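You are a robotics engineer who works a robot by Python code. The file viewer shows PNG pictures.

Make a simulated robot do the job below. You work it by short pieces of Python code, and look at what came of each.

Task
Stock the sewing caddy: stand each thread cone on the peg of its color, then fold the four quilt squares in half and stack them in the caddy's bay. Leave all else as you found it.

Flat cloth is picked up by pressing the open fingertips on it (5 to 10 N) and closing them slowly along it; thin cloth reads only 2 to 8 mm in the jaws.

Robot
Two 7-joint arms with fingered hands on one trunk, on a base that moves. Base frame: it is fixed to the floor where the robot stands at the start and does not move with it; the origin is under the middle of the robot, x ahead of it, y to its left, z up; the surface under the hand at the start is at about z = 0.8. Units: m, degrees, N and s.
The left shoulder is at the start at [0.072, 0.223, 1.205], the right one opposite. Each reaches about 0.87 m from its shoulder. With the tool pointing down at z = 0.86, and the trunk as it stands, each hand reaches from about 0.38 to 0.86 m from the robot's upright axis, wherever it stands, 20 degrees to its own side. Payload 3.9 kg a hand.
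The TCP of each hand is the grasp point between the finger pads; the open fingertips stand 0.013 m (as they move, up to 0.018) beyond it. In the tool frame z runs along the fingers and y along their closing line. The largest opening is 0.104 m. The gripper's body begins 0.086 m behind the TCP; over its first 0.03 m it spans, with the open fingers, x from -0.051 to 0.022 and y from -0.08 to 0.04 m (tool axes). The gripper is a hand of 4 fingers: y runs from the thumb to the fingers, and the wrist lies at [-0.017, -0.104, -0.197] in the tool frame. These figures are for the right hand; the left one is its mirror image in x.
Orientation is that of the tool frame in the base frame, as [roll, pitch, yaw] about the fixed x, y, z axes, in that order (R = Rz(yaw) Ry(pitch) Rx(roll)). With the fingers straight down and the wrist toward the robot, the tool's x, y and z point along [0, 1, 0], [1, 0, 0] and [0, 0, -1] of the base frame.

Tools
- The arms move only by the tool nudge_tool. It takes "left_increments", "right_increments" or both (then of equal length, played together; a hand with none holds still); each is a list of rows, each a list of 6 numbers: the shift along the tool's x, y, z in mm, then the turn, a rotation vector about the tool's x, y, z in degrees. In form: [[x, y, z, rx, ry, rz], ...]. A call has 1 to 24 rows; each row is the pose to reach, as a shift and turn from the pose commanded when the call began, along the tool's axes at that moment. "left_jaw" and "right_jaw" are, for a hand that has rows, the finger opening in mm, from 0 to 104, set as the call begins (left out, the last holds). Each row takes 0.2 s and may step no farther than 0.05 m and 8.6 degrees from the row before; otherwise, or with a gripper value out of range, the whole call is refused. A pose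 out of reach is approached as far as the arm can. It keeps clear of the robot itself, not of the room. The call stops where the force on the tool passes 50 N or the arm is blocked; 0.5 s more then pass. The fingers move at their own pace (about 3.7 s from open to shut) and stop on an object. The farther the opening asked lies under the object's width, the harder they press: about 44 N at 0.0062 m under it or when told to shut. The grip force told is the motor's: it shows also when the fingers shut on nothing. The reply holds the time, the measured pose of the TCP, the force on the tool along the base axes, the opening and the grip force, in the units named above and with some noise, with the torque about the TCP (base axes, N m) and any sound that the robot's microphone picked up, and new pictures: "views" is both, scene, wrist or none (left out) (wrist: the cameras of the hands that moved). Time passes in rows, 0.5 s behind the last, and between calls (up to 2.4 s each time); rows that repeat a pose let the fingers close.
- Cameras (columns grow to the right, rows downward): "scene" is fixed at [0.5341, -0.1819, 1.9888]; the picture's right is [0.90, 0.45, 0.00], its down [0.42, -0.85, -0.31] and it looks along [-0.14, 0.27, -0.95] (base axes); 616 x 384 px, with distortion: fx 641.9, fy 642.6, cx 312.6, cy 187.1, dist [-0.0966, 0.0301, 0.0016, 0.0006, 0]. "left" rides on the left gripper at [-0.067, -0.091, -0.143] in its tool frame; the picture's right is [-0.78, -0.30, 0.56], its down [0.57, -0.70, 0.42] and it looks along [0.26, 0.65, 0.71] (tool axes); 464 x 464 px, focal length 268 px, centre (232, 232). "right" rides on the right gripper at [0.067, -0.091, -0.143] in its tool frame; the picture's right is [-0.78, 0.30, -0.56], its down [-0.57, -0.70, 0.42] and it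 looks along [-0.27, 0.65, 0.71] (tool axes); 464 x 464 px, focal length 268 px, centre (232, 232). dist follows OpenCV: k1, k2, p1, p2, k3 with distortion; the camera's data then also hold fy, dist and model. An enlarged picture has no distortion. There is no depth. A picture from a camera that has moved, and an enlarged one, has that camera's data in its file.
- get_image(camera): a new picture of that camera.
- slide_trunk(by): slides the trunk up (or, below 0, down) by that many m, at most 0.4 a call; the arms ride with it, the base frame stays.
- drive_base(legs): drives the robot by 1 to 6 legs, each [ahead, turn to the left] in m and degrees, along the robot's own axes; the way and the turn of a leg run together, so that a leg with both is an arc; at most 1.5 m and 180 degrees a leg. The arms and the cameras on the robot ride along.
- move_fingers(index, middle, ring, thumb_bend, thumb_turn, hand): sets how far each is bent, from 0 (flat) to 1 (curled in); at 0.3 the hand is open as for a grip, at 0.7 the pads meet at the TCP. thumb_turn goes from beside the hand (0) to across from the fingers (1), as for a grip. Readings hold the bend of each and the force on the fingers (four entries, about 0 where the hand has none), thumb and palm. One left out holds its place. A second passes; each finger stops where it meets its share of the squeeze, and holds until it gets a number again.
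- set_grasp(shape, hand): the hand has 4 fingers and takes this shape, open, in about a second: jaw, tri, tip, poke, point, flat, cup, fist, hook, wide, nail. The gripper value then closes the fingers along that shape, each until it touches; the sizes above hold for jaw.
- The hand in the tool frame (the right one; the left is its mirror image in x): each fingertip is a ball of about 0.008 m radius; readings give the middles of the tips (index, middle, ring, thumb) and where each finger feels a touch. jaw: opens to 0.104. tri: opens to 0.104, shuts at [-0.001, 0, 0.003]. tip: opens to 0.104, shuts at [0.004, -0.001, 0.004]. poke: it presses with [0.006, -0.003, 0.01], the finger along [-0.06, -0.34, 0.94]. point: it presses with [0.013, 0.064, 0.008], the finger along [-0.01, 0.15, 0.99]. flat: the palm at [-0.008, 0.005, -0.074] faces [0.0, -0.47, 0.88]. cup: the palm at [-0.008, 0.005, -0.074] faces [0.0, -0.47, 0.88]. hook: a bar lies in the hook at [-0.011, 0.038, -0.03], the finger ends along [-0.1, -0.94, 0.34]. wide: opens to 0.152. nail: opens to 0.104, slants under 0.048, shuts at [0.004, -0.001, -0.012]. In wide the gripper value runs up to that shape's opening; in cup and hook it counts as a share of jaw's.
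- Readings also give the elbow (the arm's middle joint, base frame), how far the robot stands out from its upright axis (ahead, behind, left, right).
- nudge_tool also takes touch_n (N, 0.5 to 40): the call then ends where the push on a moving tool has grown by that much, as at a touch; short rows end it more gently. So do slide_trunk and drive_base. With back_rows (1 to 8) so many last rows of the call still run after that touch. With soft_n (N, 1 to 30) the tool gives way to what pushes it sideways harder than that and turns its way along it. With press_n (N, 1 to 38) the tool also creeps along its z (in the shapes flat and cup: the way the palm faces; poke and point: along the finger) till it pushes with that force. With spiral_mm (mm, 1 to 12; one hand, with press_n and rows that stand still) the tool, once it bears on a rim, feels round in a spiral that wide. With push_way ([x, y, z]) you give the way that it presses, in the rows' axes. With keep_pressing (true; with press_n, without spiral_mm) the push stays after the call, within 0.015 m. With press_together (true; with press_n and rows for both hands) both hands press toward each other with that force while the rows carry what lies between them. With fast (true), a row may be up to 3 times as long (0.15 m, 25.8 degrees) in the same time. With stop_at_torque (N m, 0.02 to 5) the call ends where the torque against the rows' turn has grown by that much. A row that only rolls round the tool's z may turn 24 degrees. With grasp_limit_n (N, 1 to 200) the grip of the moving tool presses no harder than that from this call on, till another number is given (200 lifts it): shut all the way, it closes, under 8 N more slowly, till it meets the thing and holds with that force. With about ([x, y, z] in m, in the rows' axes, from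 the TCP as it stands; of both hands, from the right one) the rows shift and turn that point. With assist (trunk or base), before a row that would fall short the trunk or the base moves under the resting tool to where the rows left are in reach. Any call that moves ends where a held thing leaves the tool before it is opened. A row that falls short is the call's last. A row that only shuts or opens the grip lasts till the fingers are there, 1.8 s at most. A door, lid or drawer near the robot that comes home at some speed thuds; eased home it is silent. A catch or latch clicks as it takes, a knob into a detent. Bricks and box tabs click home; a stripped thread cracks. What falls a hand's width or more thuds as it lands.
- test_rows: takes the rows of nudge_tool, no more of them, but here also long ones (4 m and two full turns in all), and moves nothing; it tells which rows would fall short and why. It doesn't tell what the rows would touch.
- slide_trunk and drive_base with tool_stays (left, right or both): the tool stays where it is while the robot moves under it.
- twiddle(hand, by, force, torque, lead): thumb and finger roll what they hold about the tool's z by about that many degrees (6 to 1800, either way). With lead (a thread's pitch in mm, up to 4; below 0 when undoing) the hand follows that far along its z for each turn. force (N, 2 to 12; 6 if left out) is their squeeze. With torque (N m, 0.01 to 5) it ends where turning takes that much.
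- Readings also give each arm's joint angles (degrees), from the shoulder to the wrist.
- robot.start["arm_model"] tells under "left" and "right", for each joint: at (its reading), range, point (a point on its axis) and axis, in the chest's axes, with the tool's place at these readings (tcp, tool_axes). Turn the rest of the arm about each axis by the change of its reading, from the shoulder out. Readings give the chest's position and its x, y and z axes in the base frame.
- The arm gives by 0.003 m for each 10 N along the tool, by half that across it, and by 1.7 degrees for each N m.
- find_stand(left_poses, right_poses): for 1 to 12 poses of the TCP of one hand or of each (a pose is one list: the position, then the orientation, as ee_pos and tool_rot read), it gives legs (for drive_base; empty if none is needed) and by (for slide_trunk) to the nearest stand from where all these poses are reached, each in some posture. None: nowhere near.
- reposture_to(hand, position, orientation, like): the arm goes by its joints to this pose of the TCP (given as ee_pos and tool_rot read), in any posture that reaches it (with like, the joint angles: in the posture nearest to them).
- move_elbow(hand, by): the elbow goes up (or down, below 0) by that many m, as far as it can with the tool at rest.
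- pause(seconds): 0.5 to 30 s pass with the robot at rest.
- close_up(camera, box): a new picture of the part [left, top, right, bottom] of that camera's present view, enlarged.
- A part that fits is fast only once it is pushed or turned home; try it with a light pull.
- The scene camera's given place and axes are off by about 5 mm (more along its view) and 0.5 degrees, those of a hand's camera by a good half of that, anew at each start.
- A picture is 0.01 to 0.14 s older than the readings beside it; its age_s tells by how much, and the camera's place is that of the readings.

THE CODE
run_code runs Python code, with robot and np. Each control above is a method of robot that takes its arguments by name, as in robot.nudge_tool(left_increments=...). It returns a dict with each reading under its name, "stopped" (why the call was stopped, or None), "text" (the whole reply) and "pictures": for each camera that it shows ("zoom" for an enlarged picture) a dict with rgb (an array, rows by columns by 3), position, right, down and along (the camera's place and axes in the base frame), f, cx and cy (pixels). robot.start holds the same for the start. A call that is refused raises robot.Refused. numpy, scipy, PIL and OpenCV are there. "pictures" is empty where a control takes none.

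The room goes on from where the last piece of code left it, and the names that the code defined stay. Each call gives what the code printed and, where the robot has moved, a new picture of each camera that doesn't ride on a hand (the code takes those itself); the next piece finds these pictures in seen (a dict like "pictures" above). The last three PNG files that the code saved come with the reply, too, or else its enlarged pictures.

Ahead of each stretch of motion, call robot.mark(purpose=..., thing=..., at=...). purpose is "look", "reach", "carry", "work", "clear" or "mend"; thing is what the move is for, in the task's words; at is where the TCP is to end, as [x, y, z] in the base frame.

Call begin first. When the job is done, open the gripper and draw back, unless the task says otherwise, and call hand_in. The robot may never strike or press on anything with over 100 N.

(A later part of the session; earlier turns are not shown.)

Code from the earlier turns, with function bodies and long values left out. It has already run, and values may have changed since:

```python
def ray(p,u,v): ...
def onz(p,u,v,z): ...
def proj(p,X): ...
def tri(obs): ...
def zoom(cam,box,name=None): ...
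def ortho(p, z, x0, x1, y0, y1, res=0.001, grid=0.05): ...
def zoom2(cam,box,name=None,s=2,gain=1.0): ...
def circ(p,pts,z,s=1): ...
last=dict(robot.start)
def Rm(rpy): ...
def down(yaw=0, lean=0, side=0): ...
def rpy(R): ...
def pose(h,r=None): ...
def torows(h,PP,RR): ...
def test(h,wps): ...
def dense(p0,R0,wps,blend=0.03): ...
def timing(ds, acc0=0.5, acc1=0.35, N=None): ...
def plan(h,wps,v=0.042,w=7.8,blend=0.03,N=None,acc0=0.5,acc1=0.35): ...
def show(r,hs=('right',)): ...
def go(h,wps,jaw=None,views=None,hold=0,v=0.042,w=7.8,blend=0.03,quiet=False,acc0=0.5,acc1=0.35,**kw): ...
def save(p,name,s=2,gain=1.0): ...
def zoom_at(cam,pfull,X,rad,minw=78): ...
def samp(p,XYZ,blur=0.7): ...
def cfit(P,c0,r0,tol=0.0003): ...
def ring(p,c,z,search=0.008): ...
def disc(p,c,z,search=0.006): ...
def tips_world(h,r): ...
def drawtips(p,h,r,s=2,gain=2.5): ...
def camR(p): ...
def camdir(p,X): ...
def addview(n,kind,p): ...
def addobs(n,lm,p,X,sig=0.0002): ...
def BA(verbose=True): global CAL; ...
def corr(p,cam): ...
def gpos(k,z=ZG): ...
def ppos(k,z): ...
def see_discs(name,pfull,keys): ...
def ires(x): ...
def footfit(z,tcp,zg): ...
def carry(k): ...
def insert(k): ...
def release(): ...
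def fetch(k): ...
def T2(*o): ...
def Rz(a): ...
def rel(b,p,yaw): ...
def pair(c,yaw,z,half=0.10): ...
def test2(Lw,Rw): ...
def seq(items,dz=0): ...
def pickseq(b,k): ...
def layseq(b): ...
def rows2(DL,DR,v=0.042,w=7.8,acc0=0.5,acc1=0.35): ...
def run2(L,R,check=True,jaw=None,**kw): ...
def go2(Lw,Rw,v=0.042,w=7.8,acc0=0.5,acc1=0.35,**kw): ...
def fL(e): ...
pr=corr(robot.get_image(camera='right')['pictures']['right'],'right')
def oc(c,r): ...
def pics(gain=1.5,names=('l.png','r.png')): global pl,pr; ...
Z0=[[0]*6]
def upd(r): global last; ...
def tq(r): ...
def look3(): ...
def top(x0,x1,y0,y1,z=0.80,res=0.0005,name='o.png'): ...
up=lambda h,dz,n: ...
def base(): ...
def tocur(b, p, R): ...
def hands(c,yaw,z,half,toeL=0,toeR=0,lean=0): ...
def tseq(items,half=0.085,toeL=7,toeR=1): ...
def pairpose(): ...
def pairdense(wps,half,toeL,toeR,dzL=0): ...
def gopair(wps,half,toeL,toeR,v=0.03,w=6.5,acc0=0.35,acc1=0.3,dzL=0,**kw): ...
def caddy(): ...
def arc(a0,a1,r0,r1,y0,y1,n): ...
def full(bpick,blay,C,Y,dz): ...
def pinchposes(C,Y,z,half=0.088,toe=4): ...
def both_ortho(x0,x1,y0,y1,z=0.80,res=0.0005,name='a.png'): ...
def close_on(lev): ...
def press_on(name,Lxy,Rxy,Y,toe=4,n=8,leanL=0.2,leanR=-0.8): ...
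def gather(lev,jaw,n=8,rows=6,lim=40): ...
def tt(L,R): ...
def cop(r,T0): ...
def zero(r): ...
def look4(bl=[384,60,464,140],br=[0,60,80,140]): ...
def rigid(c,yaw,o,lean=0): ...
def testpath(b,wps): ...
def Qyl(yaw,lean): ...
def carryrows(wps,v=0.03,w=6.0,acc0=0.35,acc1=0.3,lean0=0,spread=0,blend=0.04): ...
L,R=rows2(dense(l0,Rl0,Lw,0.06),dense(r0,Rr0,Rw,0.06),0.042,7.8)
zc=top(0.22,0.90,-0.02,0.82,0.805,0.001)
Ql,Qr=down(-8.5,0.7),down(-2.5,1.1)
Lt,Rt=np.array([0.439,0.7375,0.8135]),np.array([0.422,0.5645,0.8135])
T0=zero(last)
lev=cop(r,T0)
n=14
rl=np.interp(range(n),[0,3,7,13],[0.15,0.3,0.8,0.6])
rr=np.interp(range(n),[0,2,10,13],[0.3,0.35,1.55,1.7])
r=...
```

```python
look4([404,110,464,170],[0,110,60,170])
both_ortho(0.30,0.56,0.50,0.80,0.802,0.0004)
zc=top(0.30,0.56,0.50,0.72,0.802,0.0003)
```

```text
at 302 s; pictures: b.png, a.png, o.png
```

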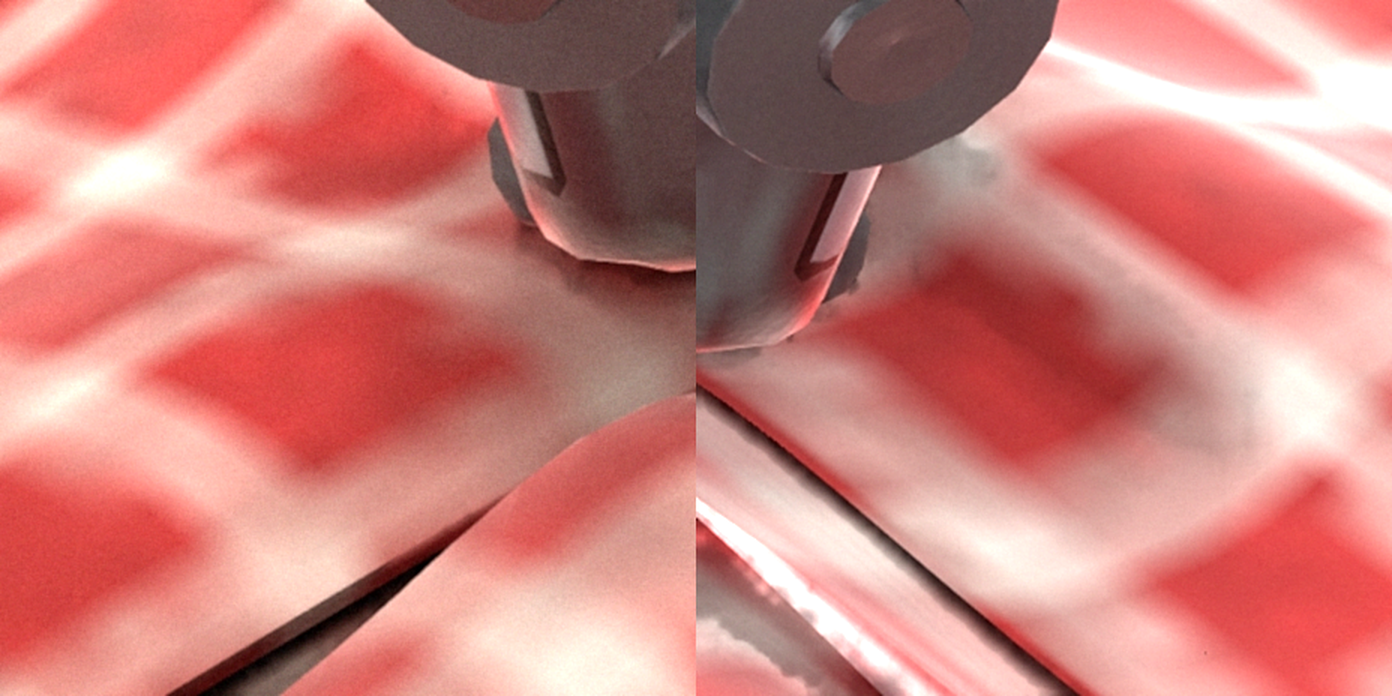

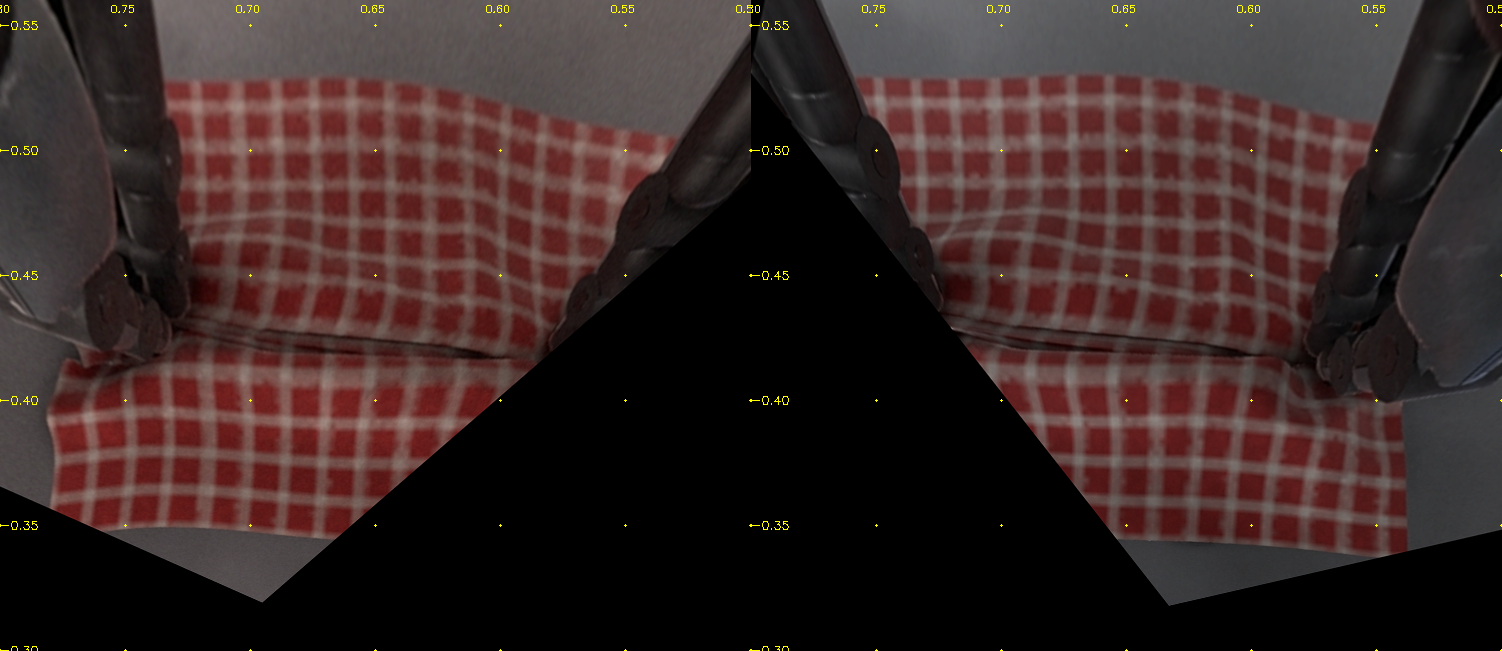

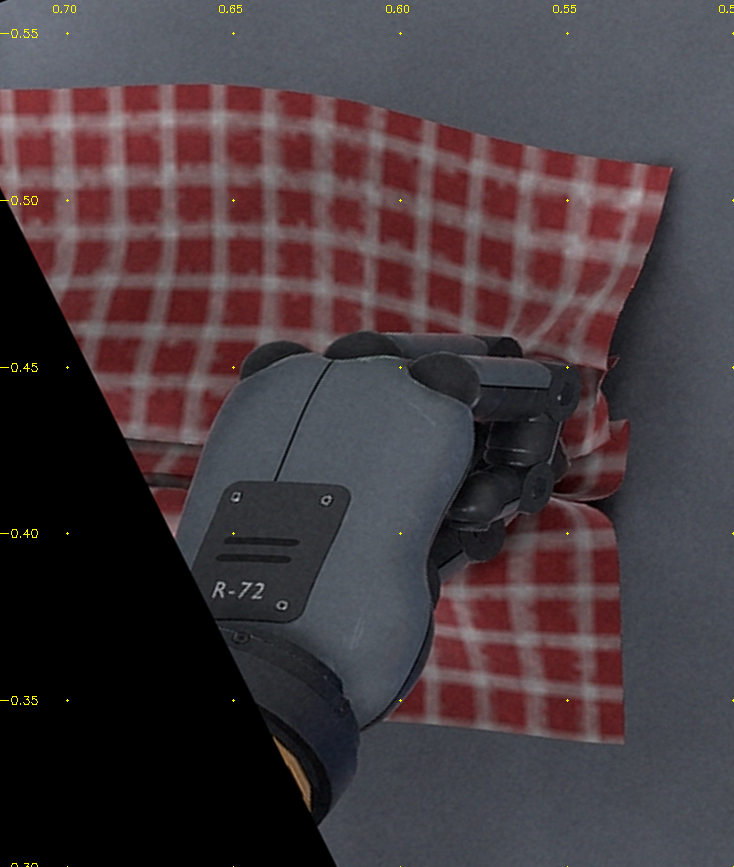

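```python
(l0,Rl0),(r0,Rr0)=pose('left'),pose('right')
for dx in (0,0.04,0.08,0.12):
    d=Rz(6).apply([dx,0,0])
    Lw=[(l0+d+[0,0,0.01],down(-7,0)),(l0+d+[0,0,-0.005],down(-7,20)),(l0+d+[0,0,-0.012],down(-7,42))]
    Rw=[(r0+d+[0,0,0.01],down(-1,0)),(r0+d+[0,0,-0.005],down(-1,20)),(r0+d+[0,0,-0.012],down(-1,42))]
    print(dx,test2(Lw,Rw))
# table edge from the scene camera
Sx=corr(robot.get_image(camera='scene')['pictures']['scene'],'scene')
zc=top(0.20,0.36,0.25,0.66,0.80,0.0004)
```

```text
0 every row is in reach
0.04 every row is in reach
0.08 every row is in reach
0.12 every row is in reach
at 302 s; pictures: scene, o.png
```

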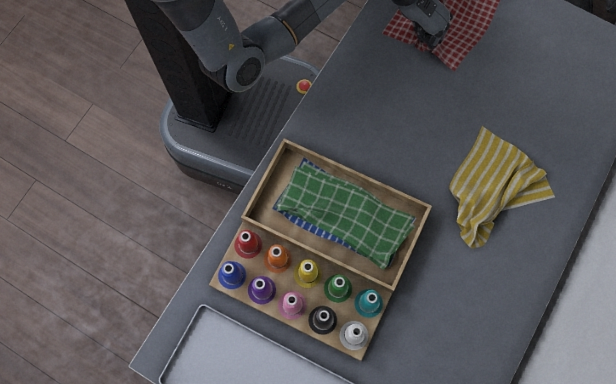

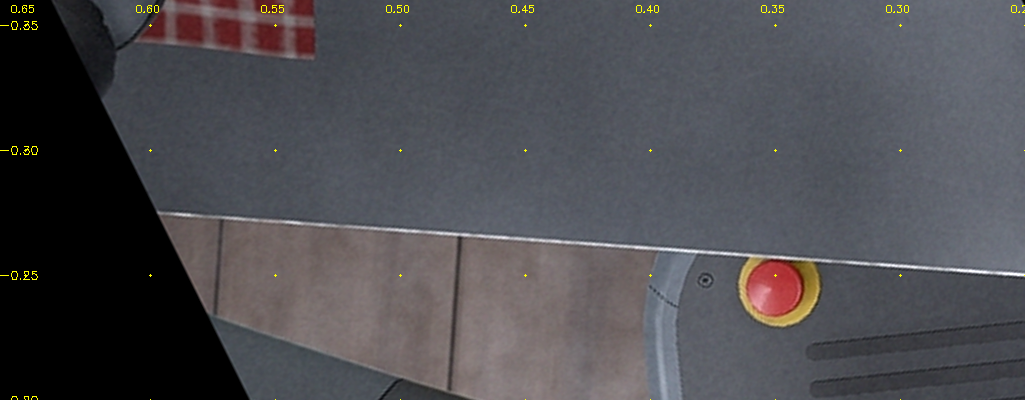

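```python
robot.mark(purpose='carry',thing='red quilt square',at=[0.4227,0.565,0.826])
rows=[[0,0,-z,0,0,0] for z in (1,2,4,8,13,18)]
r=run2(rows,rows,check=False,jaw=0,grasp_limit_n=10);tq(r)
pics();look3()
```

```text
t 303.1 stopped stopped in row 6 (right hand): the held thing left the tool; the commanded pose is now the measured one
left [0.4389 0.7373 0.8237] [179.9, 0.2, 81.4] F [0.3, -0.4, 0.0] gap 0.0 grip 10.0 ff [0.0, 0.1, 0.0, 0.0, 0.1, 0.0] q [-6.6, 38.0, -27.6, 112.4, 15.9, -51.9, 23.3]
right [0.4226 0.5646 0.8227] [-179.5, 0.0, 87.4] F [0.0, -0.3, -0.2] gap 0.0 grip 9.4 ff [0.1, 0.0, 0.0, 0.0, 0.0, 0.0] q [13.8, 8.4, -62.8, 92.4, -19.7, -81.8, 77.6]
{'left_wrist_torque': [0.06, 0.03, 0.01], 'left_fingertips': [[-0.007, -0.0005, 0.0035], [0.0109, -0.0014, 0.0031], [0.03, -0.005, -0.0633], [-0.0006, -0.0132, 0.002]], 'right_wrist_torque': [0.03, -0.03, 0.02], 'right_fingertips': [[0.0074, -0.0009, 0.0024], [-0.0105, -0.0038, 0.0018], [-0.0292, -0.0054, -0.0639], [0.0001, -0.0119, 0.0004]]}
at 303 s; pictures: scene, lr.png, a.png
```

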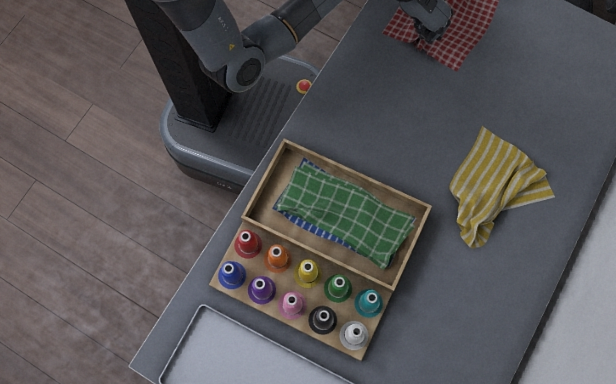

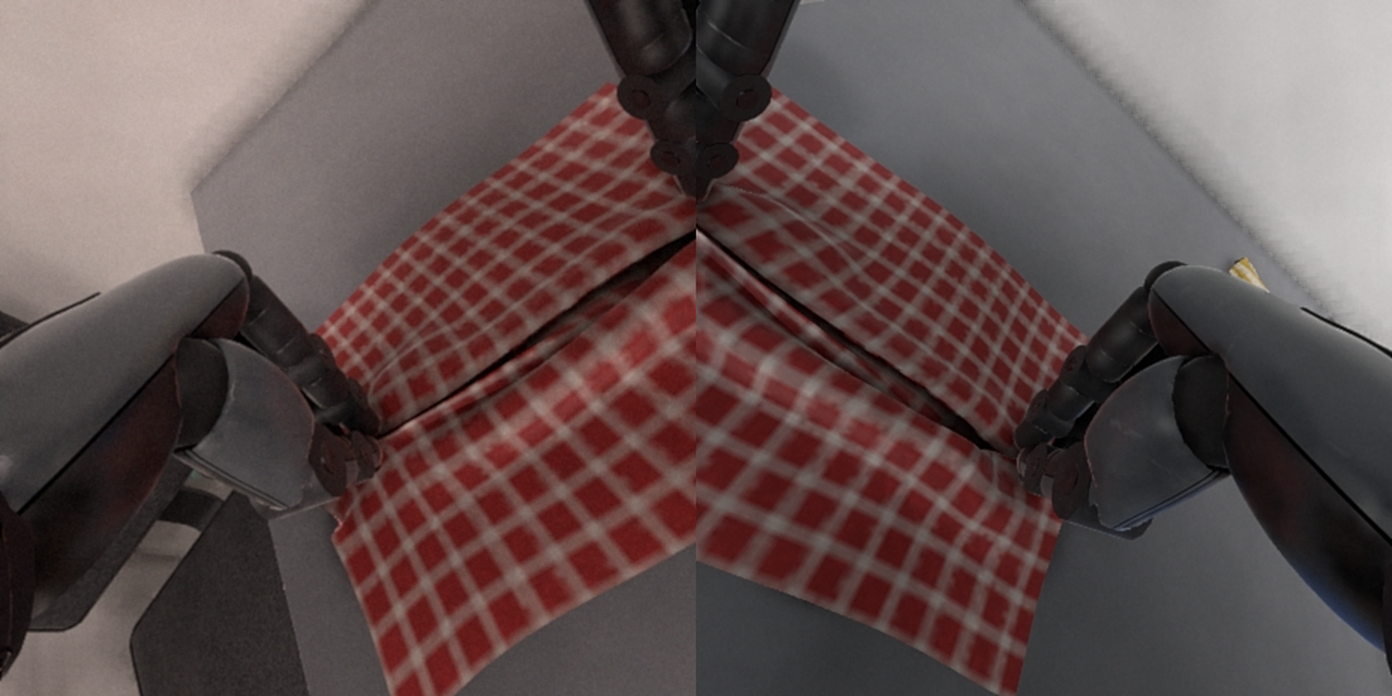

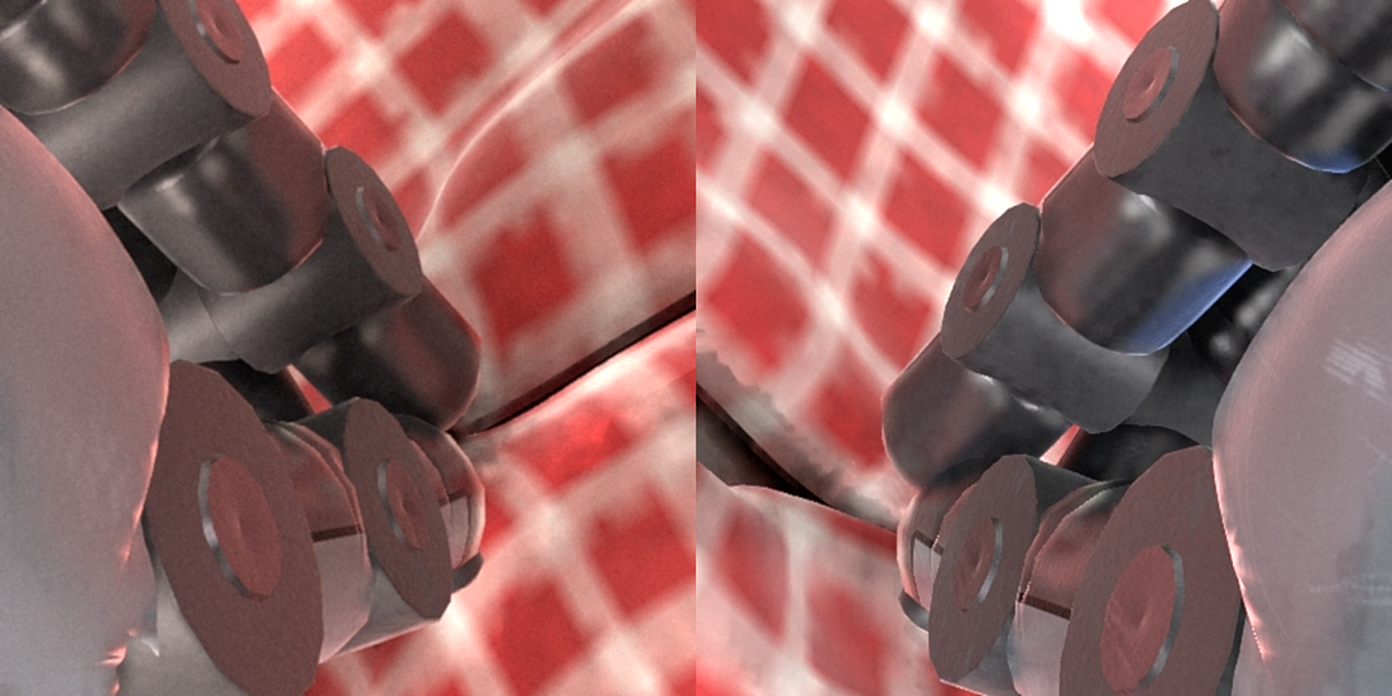

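```python
(l0,Rl0),(r0,Rr0)=pose('left'),pose('right')
for name,Lw,Rw in [
 ('Lpin',[([0.495,0.672,0.835],down(-35,0)),([0.495,0.672,0.812],down(-35,0)),([0.495,0.672,0.812],down(-35,0))],[([0.372,0.632,0.838],down(25,12)),([0.372,0.632,0.815],down(25,12)),([0.305,0.637,0.815],down(25,12))]),
 ('Lpin0',[([0.50,0.675,0.835],down(-45,0)),([0.50,0.675,0.812],down(-45,0)),([0.50,0.675,0.812],down(-45,0))],[([0.368,0.632,0.838],down(25,0)),([0.368,0.632,0.815],down(25,0)),([0.30,0.637,0.815],down(25,0))]),
 ('Rpin',[([0.372,0.675,0.838],down(-15,5)),([0.372,0.675,0.815],down(-15,5)),([0.305,0.68,0.815],down(-15,5))],[([0.50,0.63,0.835],down(40,0)),([0.50,0.63,0.812],down(40,0)),([0.50,0.63,0.812],down(40,0))])]:
    print(name,test2(Lw,Rw))
```

```text
Lpin every row is in reach
Lpin0 every row is in reach
Rpin every row is in reach
at 303 s; pictures: scene
```

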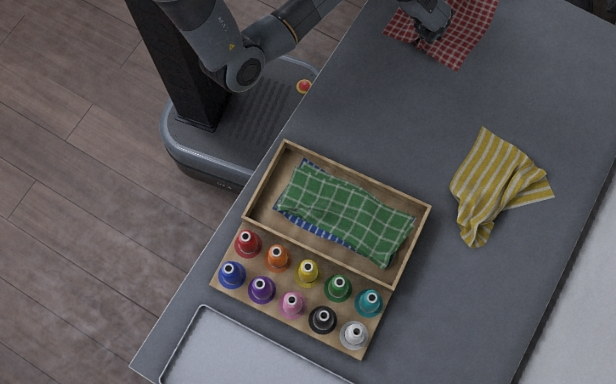

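```python
(l0,Rl0),(r0,Rr0)=pose('left'),pose('right')
Ql,Qr=down(-55,0),down(22,18)
Lw=[(l0+[0,0,0.001],Rl0,0),(l0+[0,0,0.016],Rl0),([0.506,0.672,0.838],Ql),([0.506,0.672,0.826],Ql)]
Rw=[(r0+[0,0,0.001],Rr0,0),(r0+[0,0,0.016],Rr0),([0.377,0.645,0.842],Qr),([0.377,0.645,0.83],Qr)]
L,R=rows2(dense(l0,Rl0,Lw,0.015),dense(r0,Rr0,Rw,0.015),0.03,7.5,0.4,0.3)
L=Z0*2+L;R=Z0*2+R
print(len(L),tt(L,R))
robot.mark(purpose='mend',thing='red quilt square',at=[0.377,0.645,0.815])
r=run2(L,R,jaw=18,grasp_limit_n=40)
pics();both_ortho(0.26,0.58,0.50,0.82,0.802,0.0005);zc=top(0.26,0.58,0.48,0.74,0.802,0.0004)
```

```text
12 every row is in reach
t 306.6 stopped None
left [0.5062 0.6718 0.8261] [-179.9, -0.2, 35.0] F [-0.1, -0.7, 0.2] gap 0.0181 grip 0.1 ff [0.1, 0.0, 0.0, 0.0, 0.0, 0.0] q [22.0, 44.2, -41.5, 96.1, 64.2, -50.4, -28.5]
right [0.3767 0.6453 0.8302] [162.1, -0.1, 111.9] F [-0.1, -0.4, 0.1] gap 0.0185 grip 0.1 ff [0.0, 0.0, 0.1, 0.0, 0.1, 0.1] q [16.3, 11.5, -78.2, 90.0, -37.0, -64.3, 81.9]
at 307 s; pictures: scene, lr.png, a.png, o.png
```

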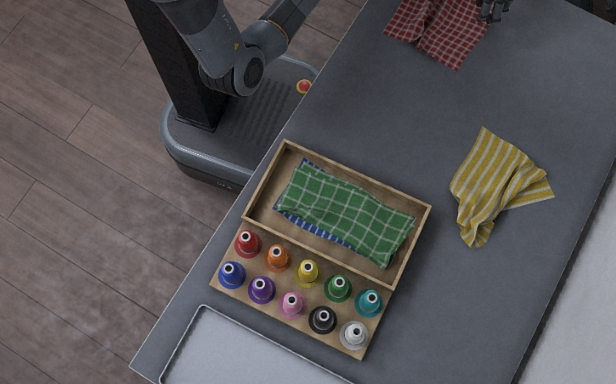

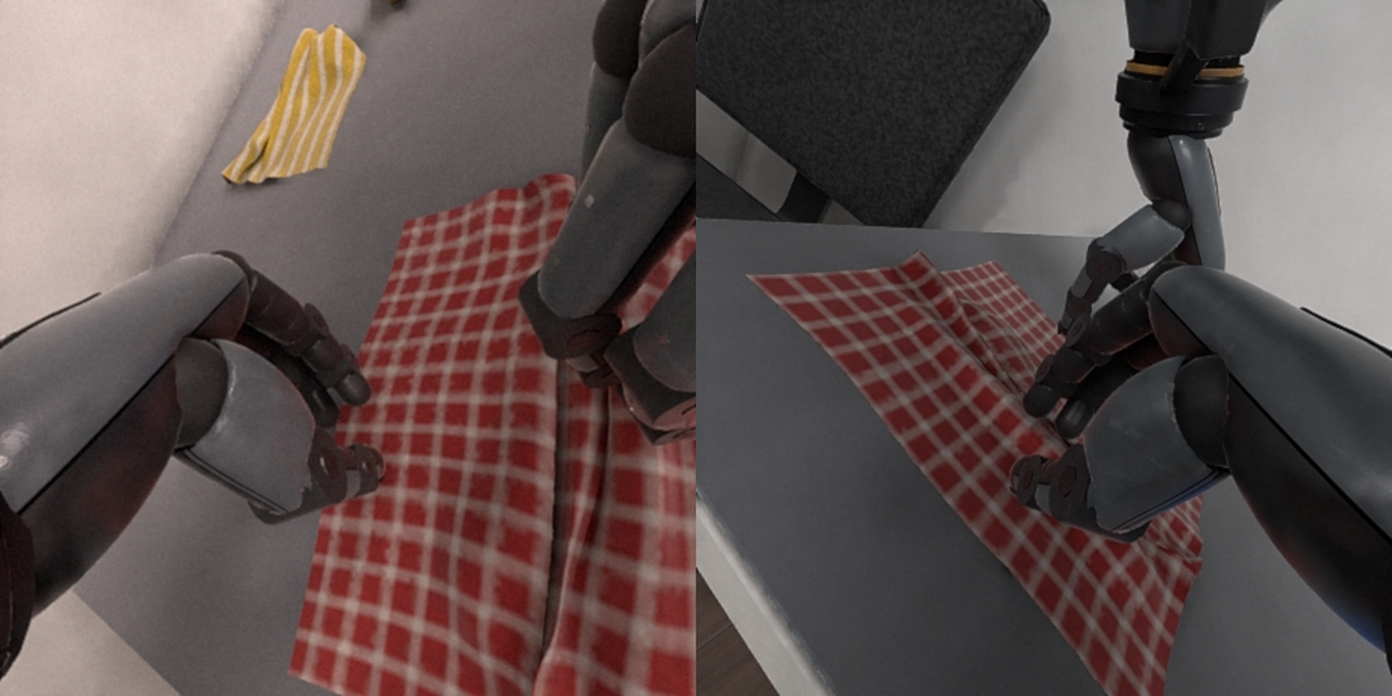

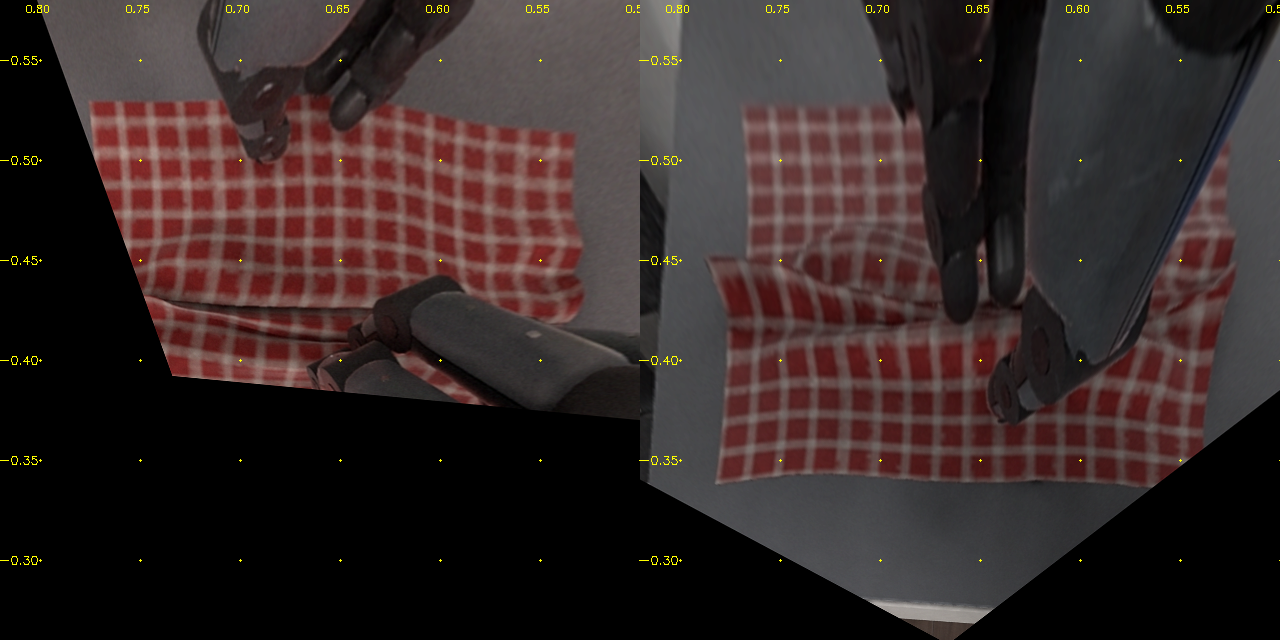

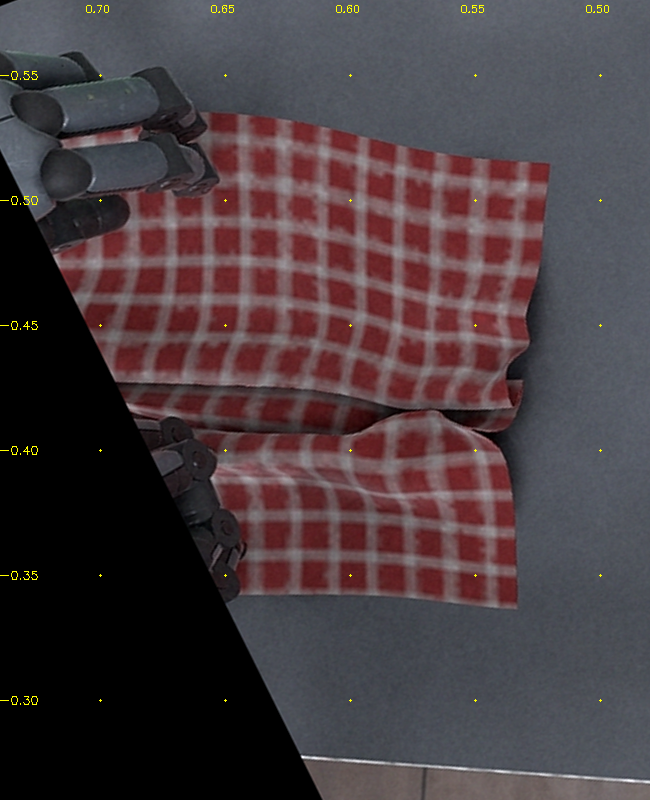

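```python
def xe(y): return 0.2505+0.070*(y-0.25)
def onedge(p,u,v):
    o,d=ray(p,u,v);n=np.array([1,-0.07,0]);t=(0.2505-0.07*0.25-o@n)/(d@n);return o+t*d
for u,v in [(696,578),(815,696),(696,622),(778,696)]: print(onedge(pr,(u-696)/1.5,v/1.5))
zoom2('right',[0,360,104,464],'b.png',s=1,gain=2.0)
Ql,Qr=down(-55,0),down(22,18)
robot.mark(purpose='mend',thing='red quilt square',at=[0.303,0.651,0.816])
r=go2([([0.506,0.672,0.8125],Ql)],[([0.373,0.645,0.8165],Qr)],v=0.008,acc0=0.6,acc1=0.5)
r=run2(Z0*2,Z0*2,check=False,press_n=4)
(l0,Rl0),(r0,Rr0)=pose('left'),pose('right')
d=np.array([-0.996,0.087,0])
s=np.array([0.004,0.011,0.02,0.03,0.04,0.049,0.057,0.064,0.069,0.071])
r=run2(torows('left',[l0+d*max(0,k-0.055) for k in s],[Rl0]*len(s)),torows('right',[r0+d*k for k in s],[Rr0]*len(s)))
pics();zc=top(0.24,0.58,0.48,0.74,0.802,0.0004)
```

```text
[0.2817 0.6955 0.7593]
[0.2781 0.6443 0.7861]
[0.2811 0.6866 0.7365]
[0.2785 0.65   0.763 ]
t 307.5 stopped None
left [0.5058 0.6716 0.8125] [-179.8, 0.3, 35.0] F [0.2, -0.6, 0.0] gap 0.0181 grip 0.2 ff [0.1, 0.0, 0.1, 0.0, 0.2, 0.0] q [22.1, 43.1, -42.1, 93.7, 64.8, -49.4, -30.0]
right [0.3729 0.6448 0.8175] [162.1, -0.1, 111.9] F [-0.3, -0.6, 2.0] gap 0.0189 grip 0.0 ff [0.1, 0.0, 0.1, 0.0, 0.9, 0.0] q [15.7, 11.2, -78.8, 87.8, -38.4, -63.1, 83.8]
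t 308.4 stopped None
left [0.5052 0.6719 0.8109] [-179.9, 0.2, 35.0] F [-0.1, -0.2, 3.6] gap 0.0196 grip 0.0 ff [0.0, 0.0, 0.1, 0.0, 0.9, 0.0] q [22.0, 43.0, -42.2, 93.4, 64.8, -49.2, -30.2]
right [0.3725 0.6447 0.8175] [162.1, -0.2, 112.0] F [-0.7, -0.4, 4.1] gap 0.0181 grip 0.1 ff [0.0, 0.0, 0.1, 0.0, 1.7, 0.1] q [15.7, 11.2, -78.7, 87.8, -38.3, -63.0, 83.8]
t 310.9 stopped None
left [0.4901 0.6727 0.8106] [179.9, 0.2, 35.0] F [1.3, -0.7, 3.5] gap 0.0204 grip 0.0 ff [0.0, 0.1, 0.0, 0.1, 0.8, 0.1] q [19.3, 44.7, -41.7, 96.9, 63.8, -48.6, -29.3]
right [0.3037 0.6502 0.8176] [162.0, -0.2, 111.9] F [2.4, -0.6, 5.7] gap 0.0178 grip 0.0 ff [0.0, 0.0, 0.1, 0.1, 2.9, 0.0] q [10.4, 10.2, -84.7, 90.4, -44.8, -68.8, 86.3]
at 311 s; pictures: scene, b.png, lr.png, o.png
```

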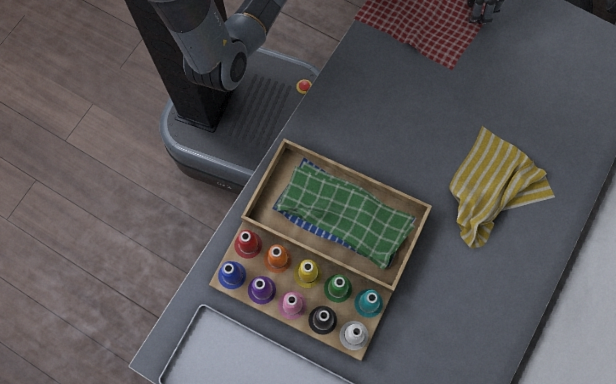

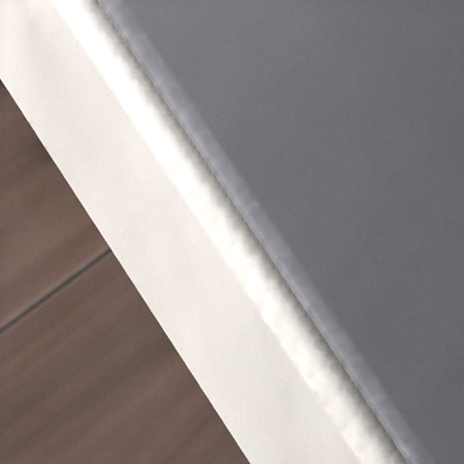

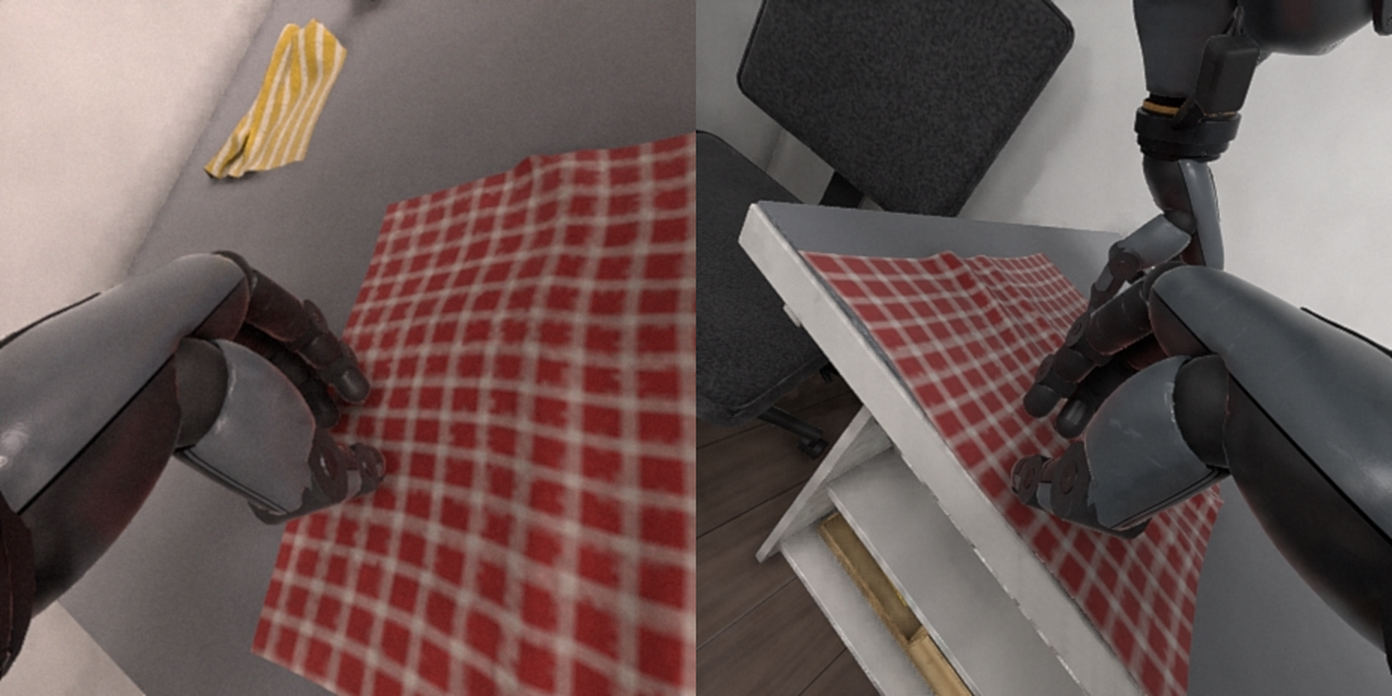

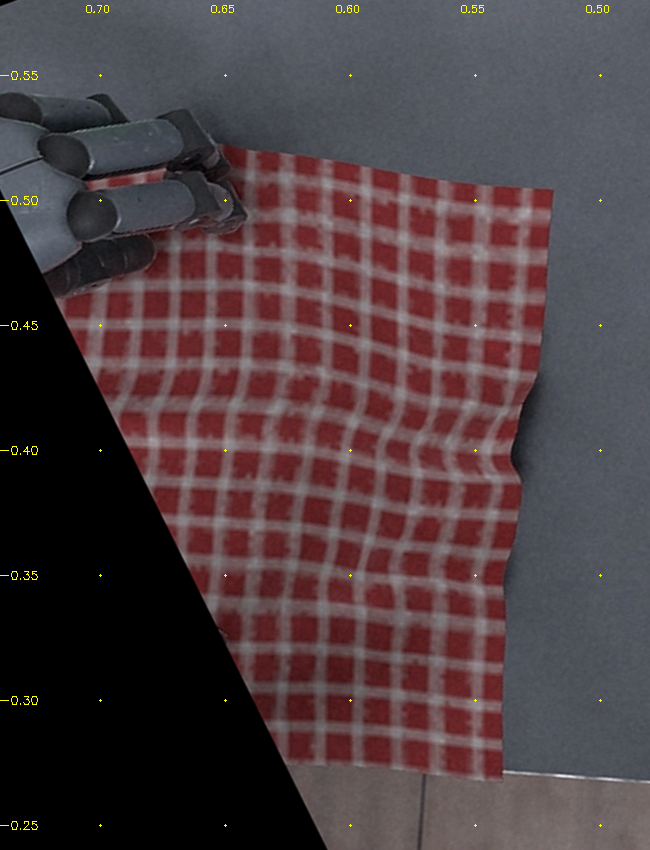

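```python
for u,v in [(752,203),(738,238),(893,380),(865,407),(1130,683),(1085,690)]: print(onedge(pr,(u-696)/1.5,v/1.5))
EY=-4.0;en=Rz(EY).apply([1,0,0]);et=Rz(EY).apply([0,1,0])
def corner(y): return np.array([xe(y),y,0.80])
YF,ZF=0.0232,0.004
def fpose(h,y,f,zc,lean,yf=None):
    # TCP pose with the finger-ball centre f inside the table edge at height zc
    Q=down(EY+(-3 if h=='left' else 3),lean);F=corner(y)+en*f;F[2]=zc
    return F-Q.apply([0,yf or YF,ZF]),Q
yL,yR=0.747,0.573
b1=[-0.179,0.447,6.2]
A={h:fpose(h,y,0.046,0.835,-6) for h,y in (('left',yL),('right',yR))}
Lw=[tocur(b1,*fpose('left',yL,f,z,l)) for f,z,l in [(0.046,0.808,-6),(0.01,0.808,-6),(0.11,0.815,-6),(0.03,0.808,31),(0.0,0.808,48),(0.05,0.93,0)]]
Rw=[tocur(b1,*fpose('right',yR,f,z,l)) for f,z,l in [(0.046,0.808,-6),(0.01,0.808,-6),(0.11,0.815,-6),(0.03,0.808,31),(0.0,0.808,48),(0.05,0.93,0)]]
print(test2(Lw,Rw))
(l0,Rl0),(r0,Rr0)=pose('left'),pose('right')
Lw=[(l0+[0,0,0.026],Rl0),tocur(b1,*A['left'])];Rw=[(r0+[0,0,0.026],Rr0),tocur(b1,*A['right'])]
L,R=rows2(dense(l0,Rl0,Lw,0.015),dense(r0,Rr0,Rw,0.015),0.035,7.5,0.4,0.35);print(len(L),tt(L,R),Lw[-1][0],Rw[-1][0])
```

```text
[0.2908 0.8264 0.7941]
[0.2909 0.8276 0.7711]
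[0.2831 0.7159 0.7939]
[0.2833 0.7191 0.7685]
[0.2724 0.5624 0.7918]
[0.2726 0.5654 0.7686]
every row is in reach
9 every row is in reach [0.4677 0.7635 0.8414] [0.4553 0.5871 0.8414]
at 311 s; pictures: scene
```

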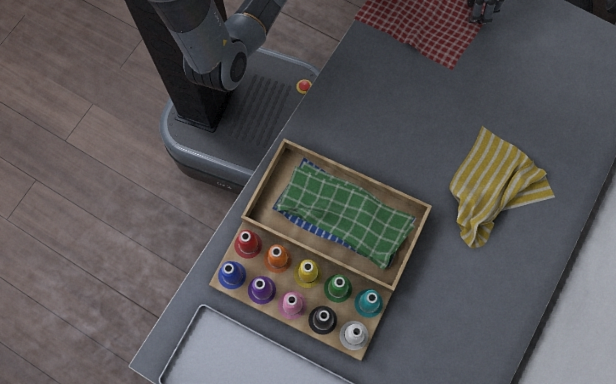

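```python
robot.mark(purpose='reach',thing='red quilt square',at=A['right'][0].tolist())
r=run2(L,R,check=False,jaw=31)
r=upd(robot.drive_base(legs=[[-0.16,0]]));show(r,('left','right'));print(base());tq(r)
pics();both_ortho(0.24,0.56,0.50,0.82,0.801,0.0005)
```

```text
t 313.1 stopped None
left [0.467  0.7646 0.8399] [-174.1, 0.1, 83.3] F [0.0, -0.5, 0.1] gap 0.0318 grip 0.1 ff [0.0, 0.0, 0.0, 0.0, 0.1, 0.0] q [3.4, 43.9, -29.2, 108.5, 26.4, -58.7, 25.6]
right [0.4546 0.5885 0.8399] [-174.1, 0.1, 89.3] F [0.0, -0.3, -0.4] gap 0.0307 grip 0.0 ff [0.1, 0.0, 0.0, 0.1, 0.1, 0.0] q [24.1, 6.3, -61.0, 87.7, -6.3, -84.0, 74.8]
t 315.1 stopped None
left [0.3103 0.749  0.8395] [-174.1, 0.0, 83.3] F [0.3, -0.2, 0.2] gap 0.0318 grip 0.1 ff [0.1, 0.1, 0.0, 0.1, 0.0, 0.1] q [3.5, 43.9, -29.3, 108.4, 26.4, -58.6, 25.5]
right [0.298  0.573  0.8395] [-174.2, 0.2, 89.6] F [-0.1, -0.6, -0.3] gap 0.0307 grip 0.2 ff [0.0, 0.0, 0.1, 0.1, 0.0, 0.0] q [24.1, 6.3, -61.2, 87.7, -6.4, -83.9, 74.9]
[-0.1714, 0.4455, 6.4]
{'left_wrist_torque': [0.05, 0.07, 0.0], 'left_fingertips': [[-0.0095, 0.0231, 0.0039], [0.0112, 0.0231, 0.0046], [0.0296, -0.0069, -0.0541], [-0.0001, -0.0241, 0.0025]], 'right_wrist_torque': [0.11, -0.03, 0.04], 'right_fingertips': [[0.0088, 0.0228, 0.0044], [-0.0105, 0.0228, 0.0041], [-0.0294, -0.0071, -0.0539], [0.0001, -0.0234, 0.0026]]}
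at 315 s; pictures: scene, lr.png, a.png
```

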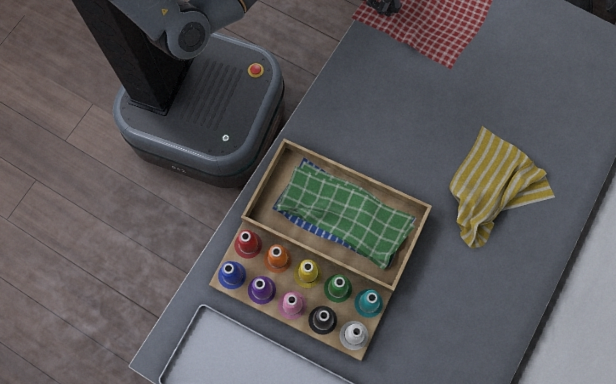

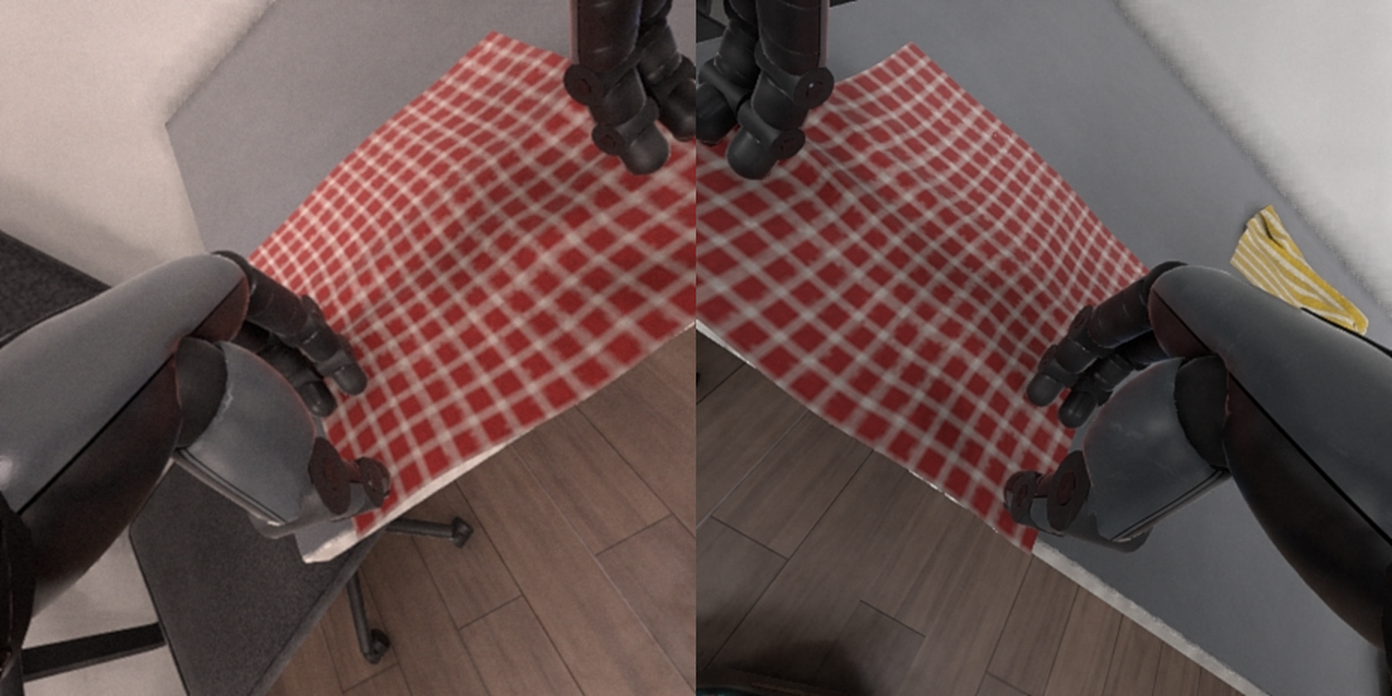

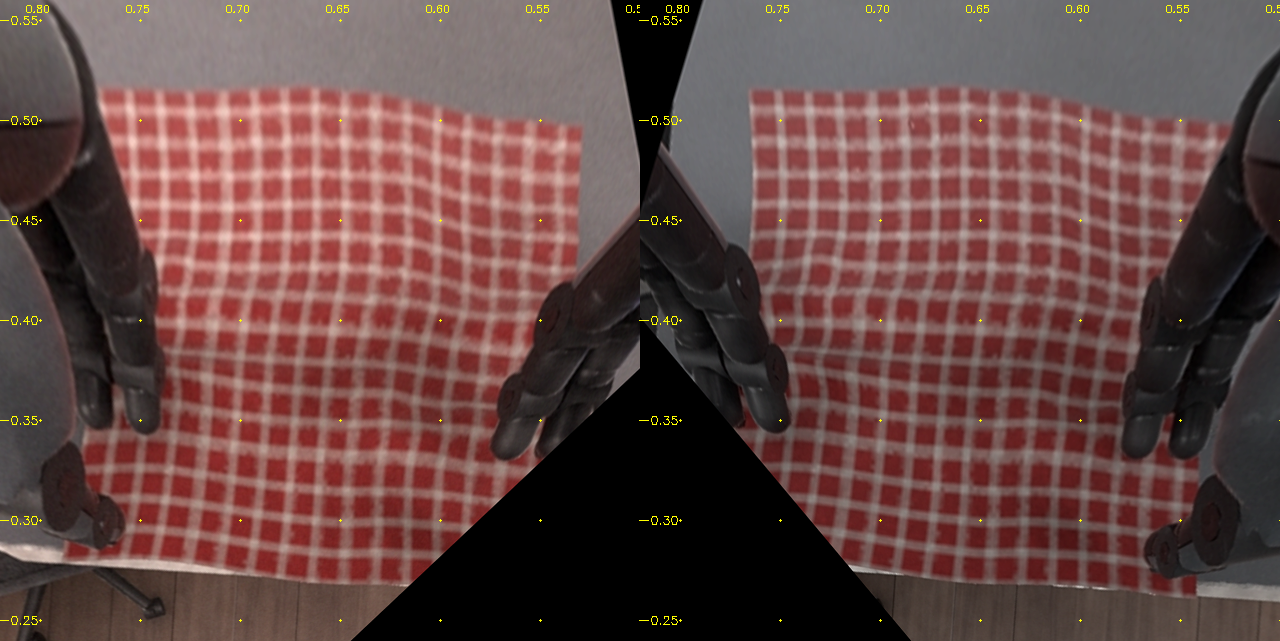

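```python
EO={'left':-0.004,'right':-0.003};YY={'left':yL,'right':yR}
def fp(h,f,zc,lean,yf=None): return fpose(h,YY[h],f+EO[h],zc,lean,yf)
def fstate(h):
    p,R=pose(h);t=p+R.apply(last[h+'_fingertips']);c=corner(YY[h])+en*EO[h]
    return {k:(round(float((q-c)@en)*1000,1),round(float(q[2]-0.8)*1000,1)) for k,q in zip(('i','m','t'),t[[0,1,3]])}
robot.mark(purpose='work',thing='red quilt square',at=fp('right',0.006,0.808,-6)[0].tolist())
r=go2([fp('left',0.046,0.8085,-6)],[fp('right',0.046,0.8085,-6)],v=0.014,acc0=0.6,acc1=0.3)
r=run2(Z0*2,Z0*2,check=False,press_n=4);print(fstate('left'),fstate('right'))
P0={h:pose(h) for h in ('left','right')}
def rel(h,ds): return torows(h,[P0[h][0]+en*a+[0,0,b] for a,b in ds],[P0[h][1]]*len(ds))
ds=[(-0.004,0),(-0.012,0),(-0.022,0),(-0.031,0),(-0.038,0),(-0.040,0.002),(-0.036,0.013),(-0.015,0.024),(0.015,0.026),(0.042,0.024),(0.056,0.02)]
r=run2(rel('left',ds),rel('right',ds));print(fstate('left'),fstate('right'))
pics();both_ortho(0.24,0.56,0.50,0.82,0.801,0.0005)
```

```text
t 316.2 stopped None
left [0.3045 0.7471 0.8155] [-174.1, 0.0, 83.3] F [0.0, -0.3, 0.0] gap 0.0318 grip 0.1 ff [0.0, 0.0, 0.0, 0.0, 0.0, 0.1] q [2.5, 42.4, -30.7, 105.6, 24.3, -55.5, 25.3]
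right [0.2925 0.5704 0.8154] [-174.0, -0.2, 89.1] F [0.1, -0.2, -0.3] gap 0.0307 grip 0.2 ff [0.0, 0.1, 0.0, 0.1, 0.0, 0.1] q [22.6, 6.4, -62.2, 85.1, -7.6, -80.6, 76.7]
t 317.1 stopped None
left [0.3042 0.747  0.8132] [-174.2, 0.0, 83.3] F [0.1, -0.1, 1.7] gap 0.0318 grip 0.1 ff [0.0, 0.1, 0.0, 0.1, 0.0, 0.0] q [2.4, 42.2, -30.8, 105.2, 24.1, -55.1, 25.3]
right [0.2931 0.5706 0.8136] [-174.3, -0.3, 89.1] F [0.6, -1.2, 3.2] gap 0.0311 grip 0.1 ff [0.0, 0.0, 0.0, 0.1, 0.1, 0.1] q [22.6, 6.3, -62.3, 84.5, -7.8, -80.1, 76.9]
{'i': (44.7, 6.8), 'm': (45.9, 6.3), 't': (-1.3, 13.1)} {'i': (44.8, 7.0), 'm': (45.9, 7.2), 't': (-0.4, 13.3)}
t 319.8 stopped None
left [0.3597 0.7421 0.8318] [-174.0, 0.1, 82.8] F [0.0, -0.2, -0.2] gap 0.0322 grip 0.0 ff [0.1, 0.0, 0.0, 0.0, 0.0, 0.1] q [12.7, 39.5, -32.0, 97.6, 28.4, -57.9, 23.2]
right [0.3488 0.5667 0.832 ] [-174.0, -0.2, 89.1] F [-0.1, -0.6, -0.2] gap 0.0303 grip 0.1 ff [0.0, 0.1, 0.1, 0.0, 0.0, 0.0] q [30.9, 7.5, -59.8, 79.9, 0.4, -78.4, 74.9]
{'i': (100.3, 25.4), 'm': (101.7, 24.8), 't': (53.5, 31.1)} {'i': (100.7, 25.3), 'm': (101.7, 25.5), 't': (54.0, 32.0)}
at 320 s; pictures: scene, lr.png, a.png
```

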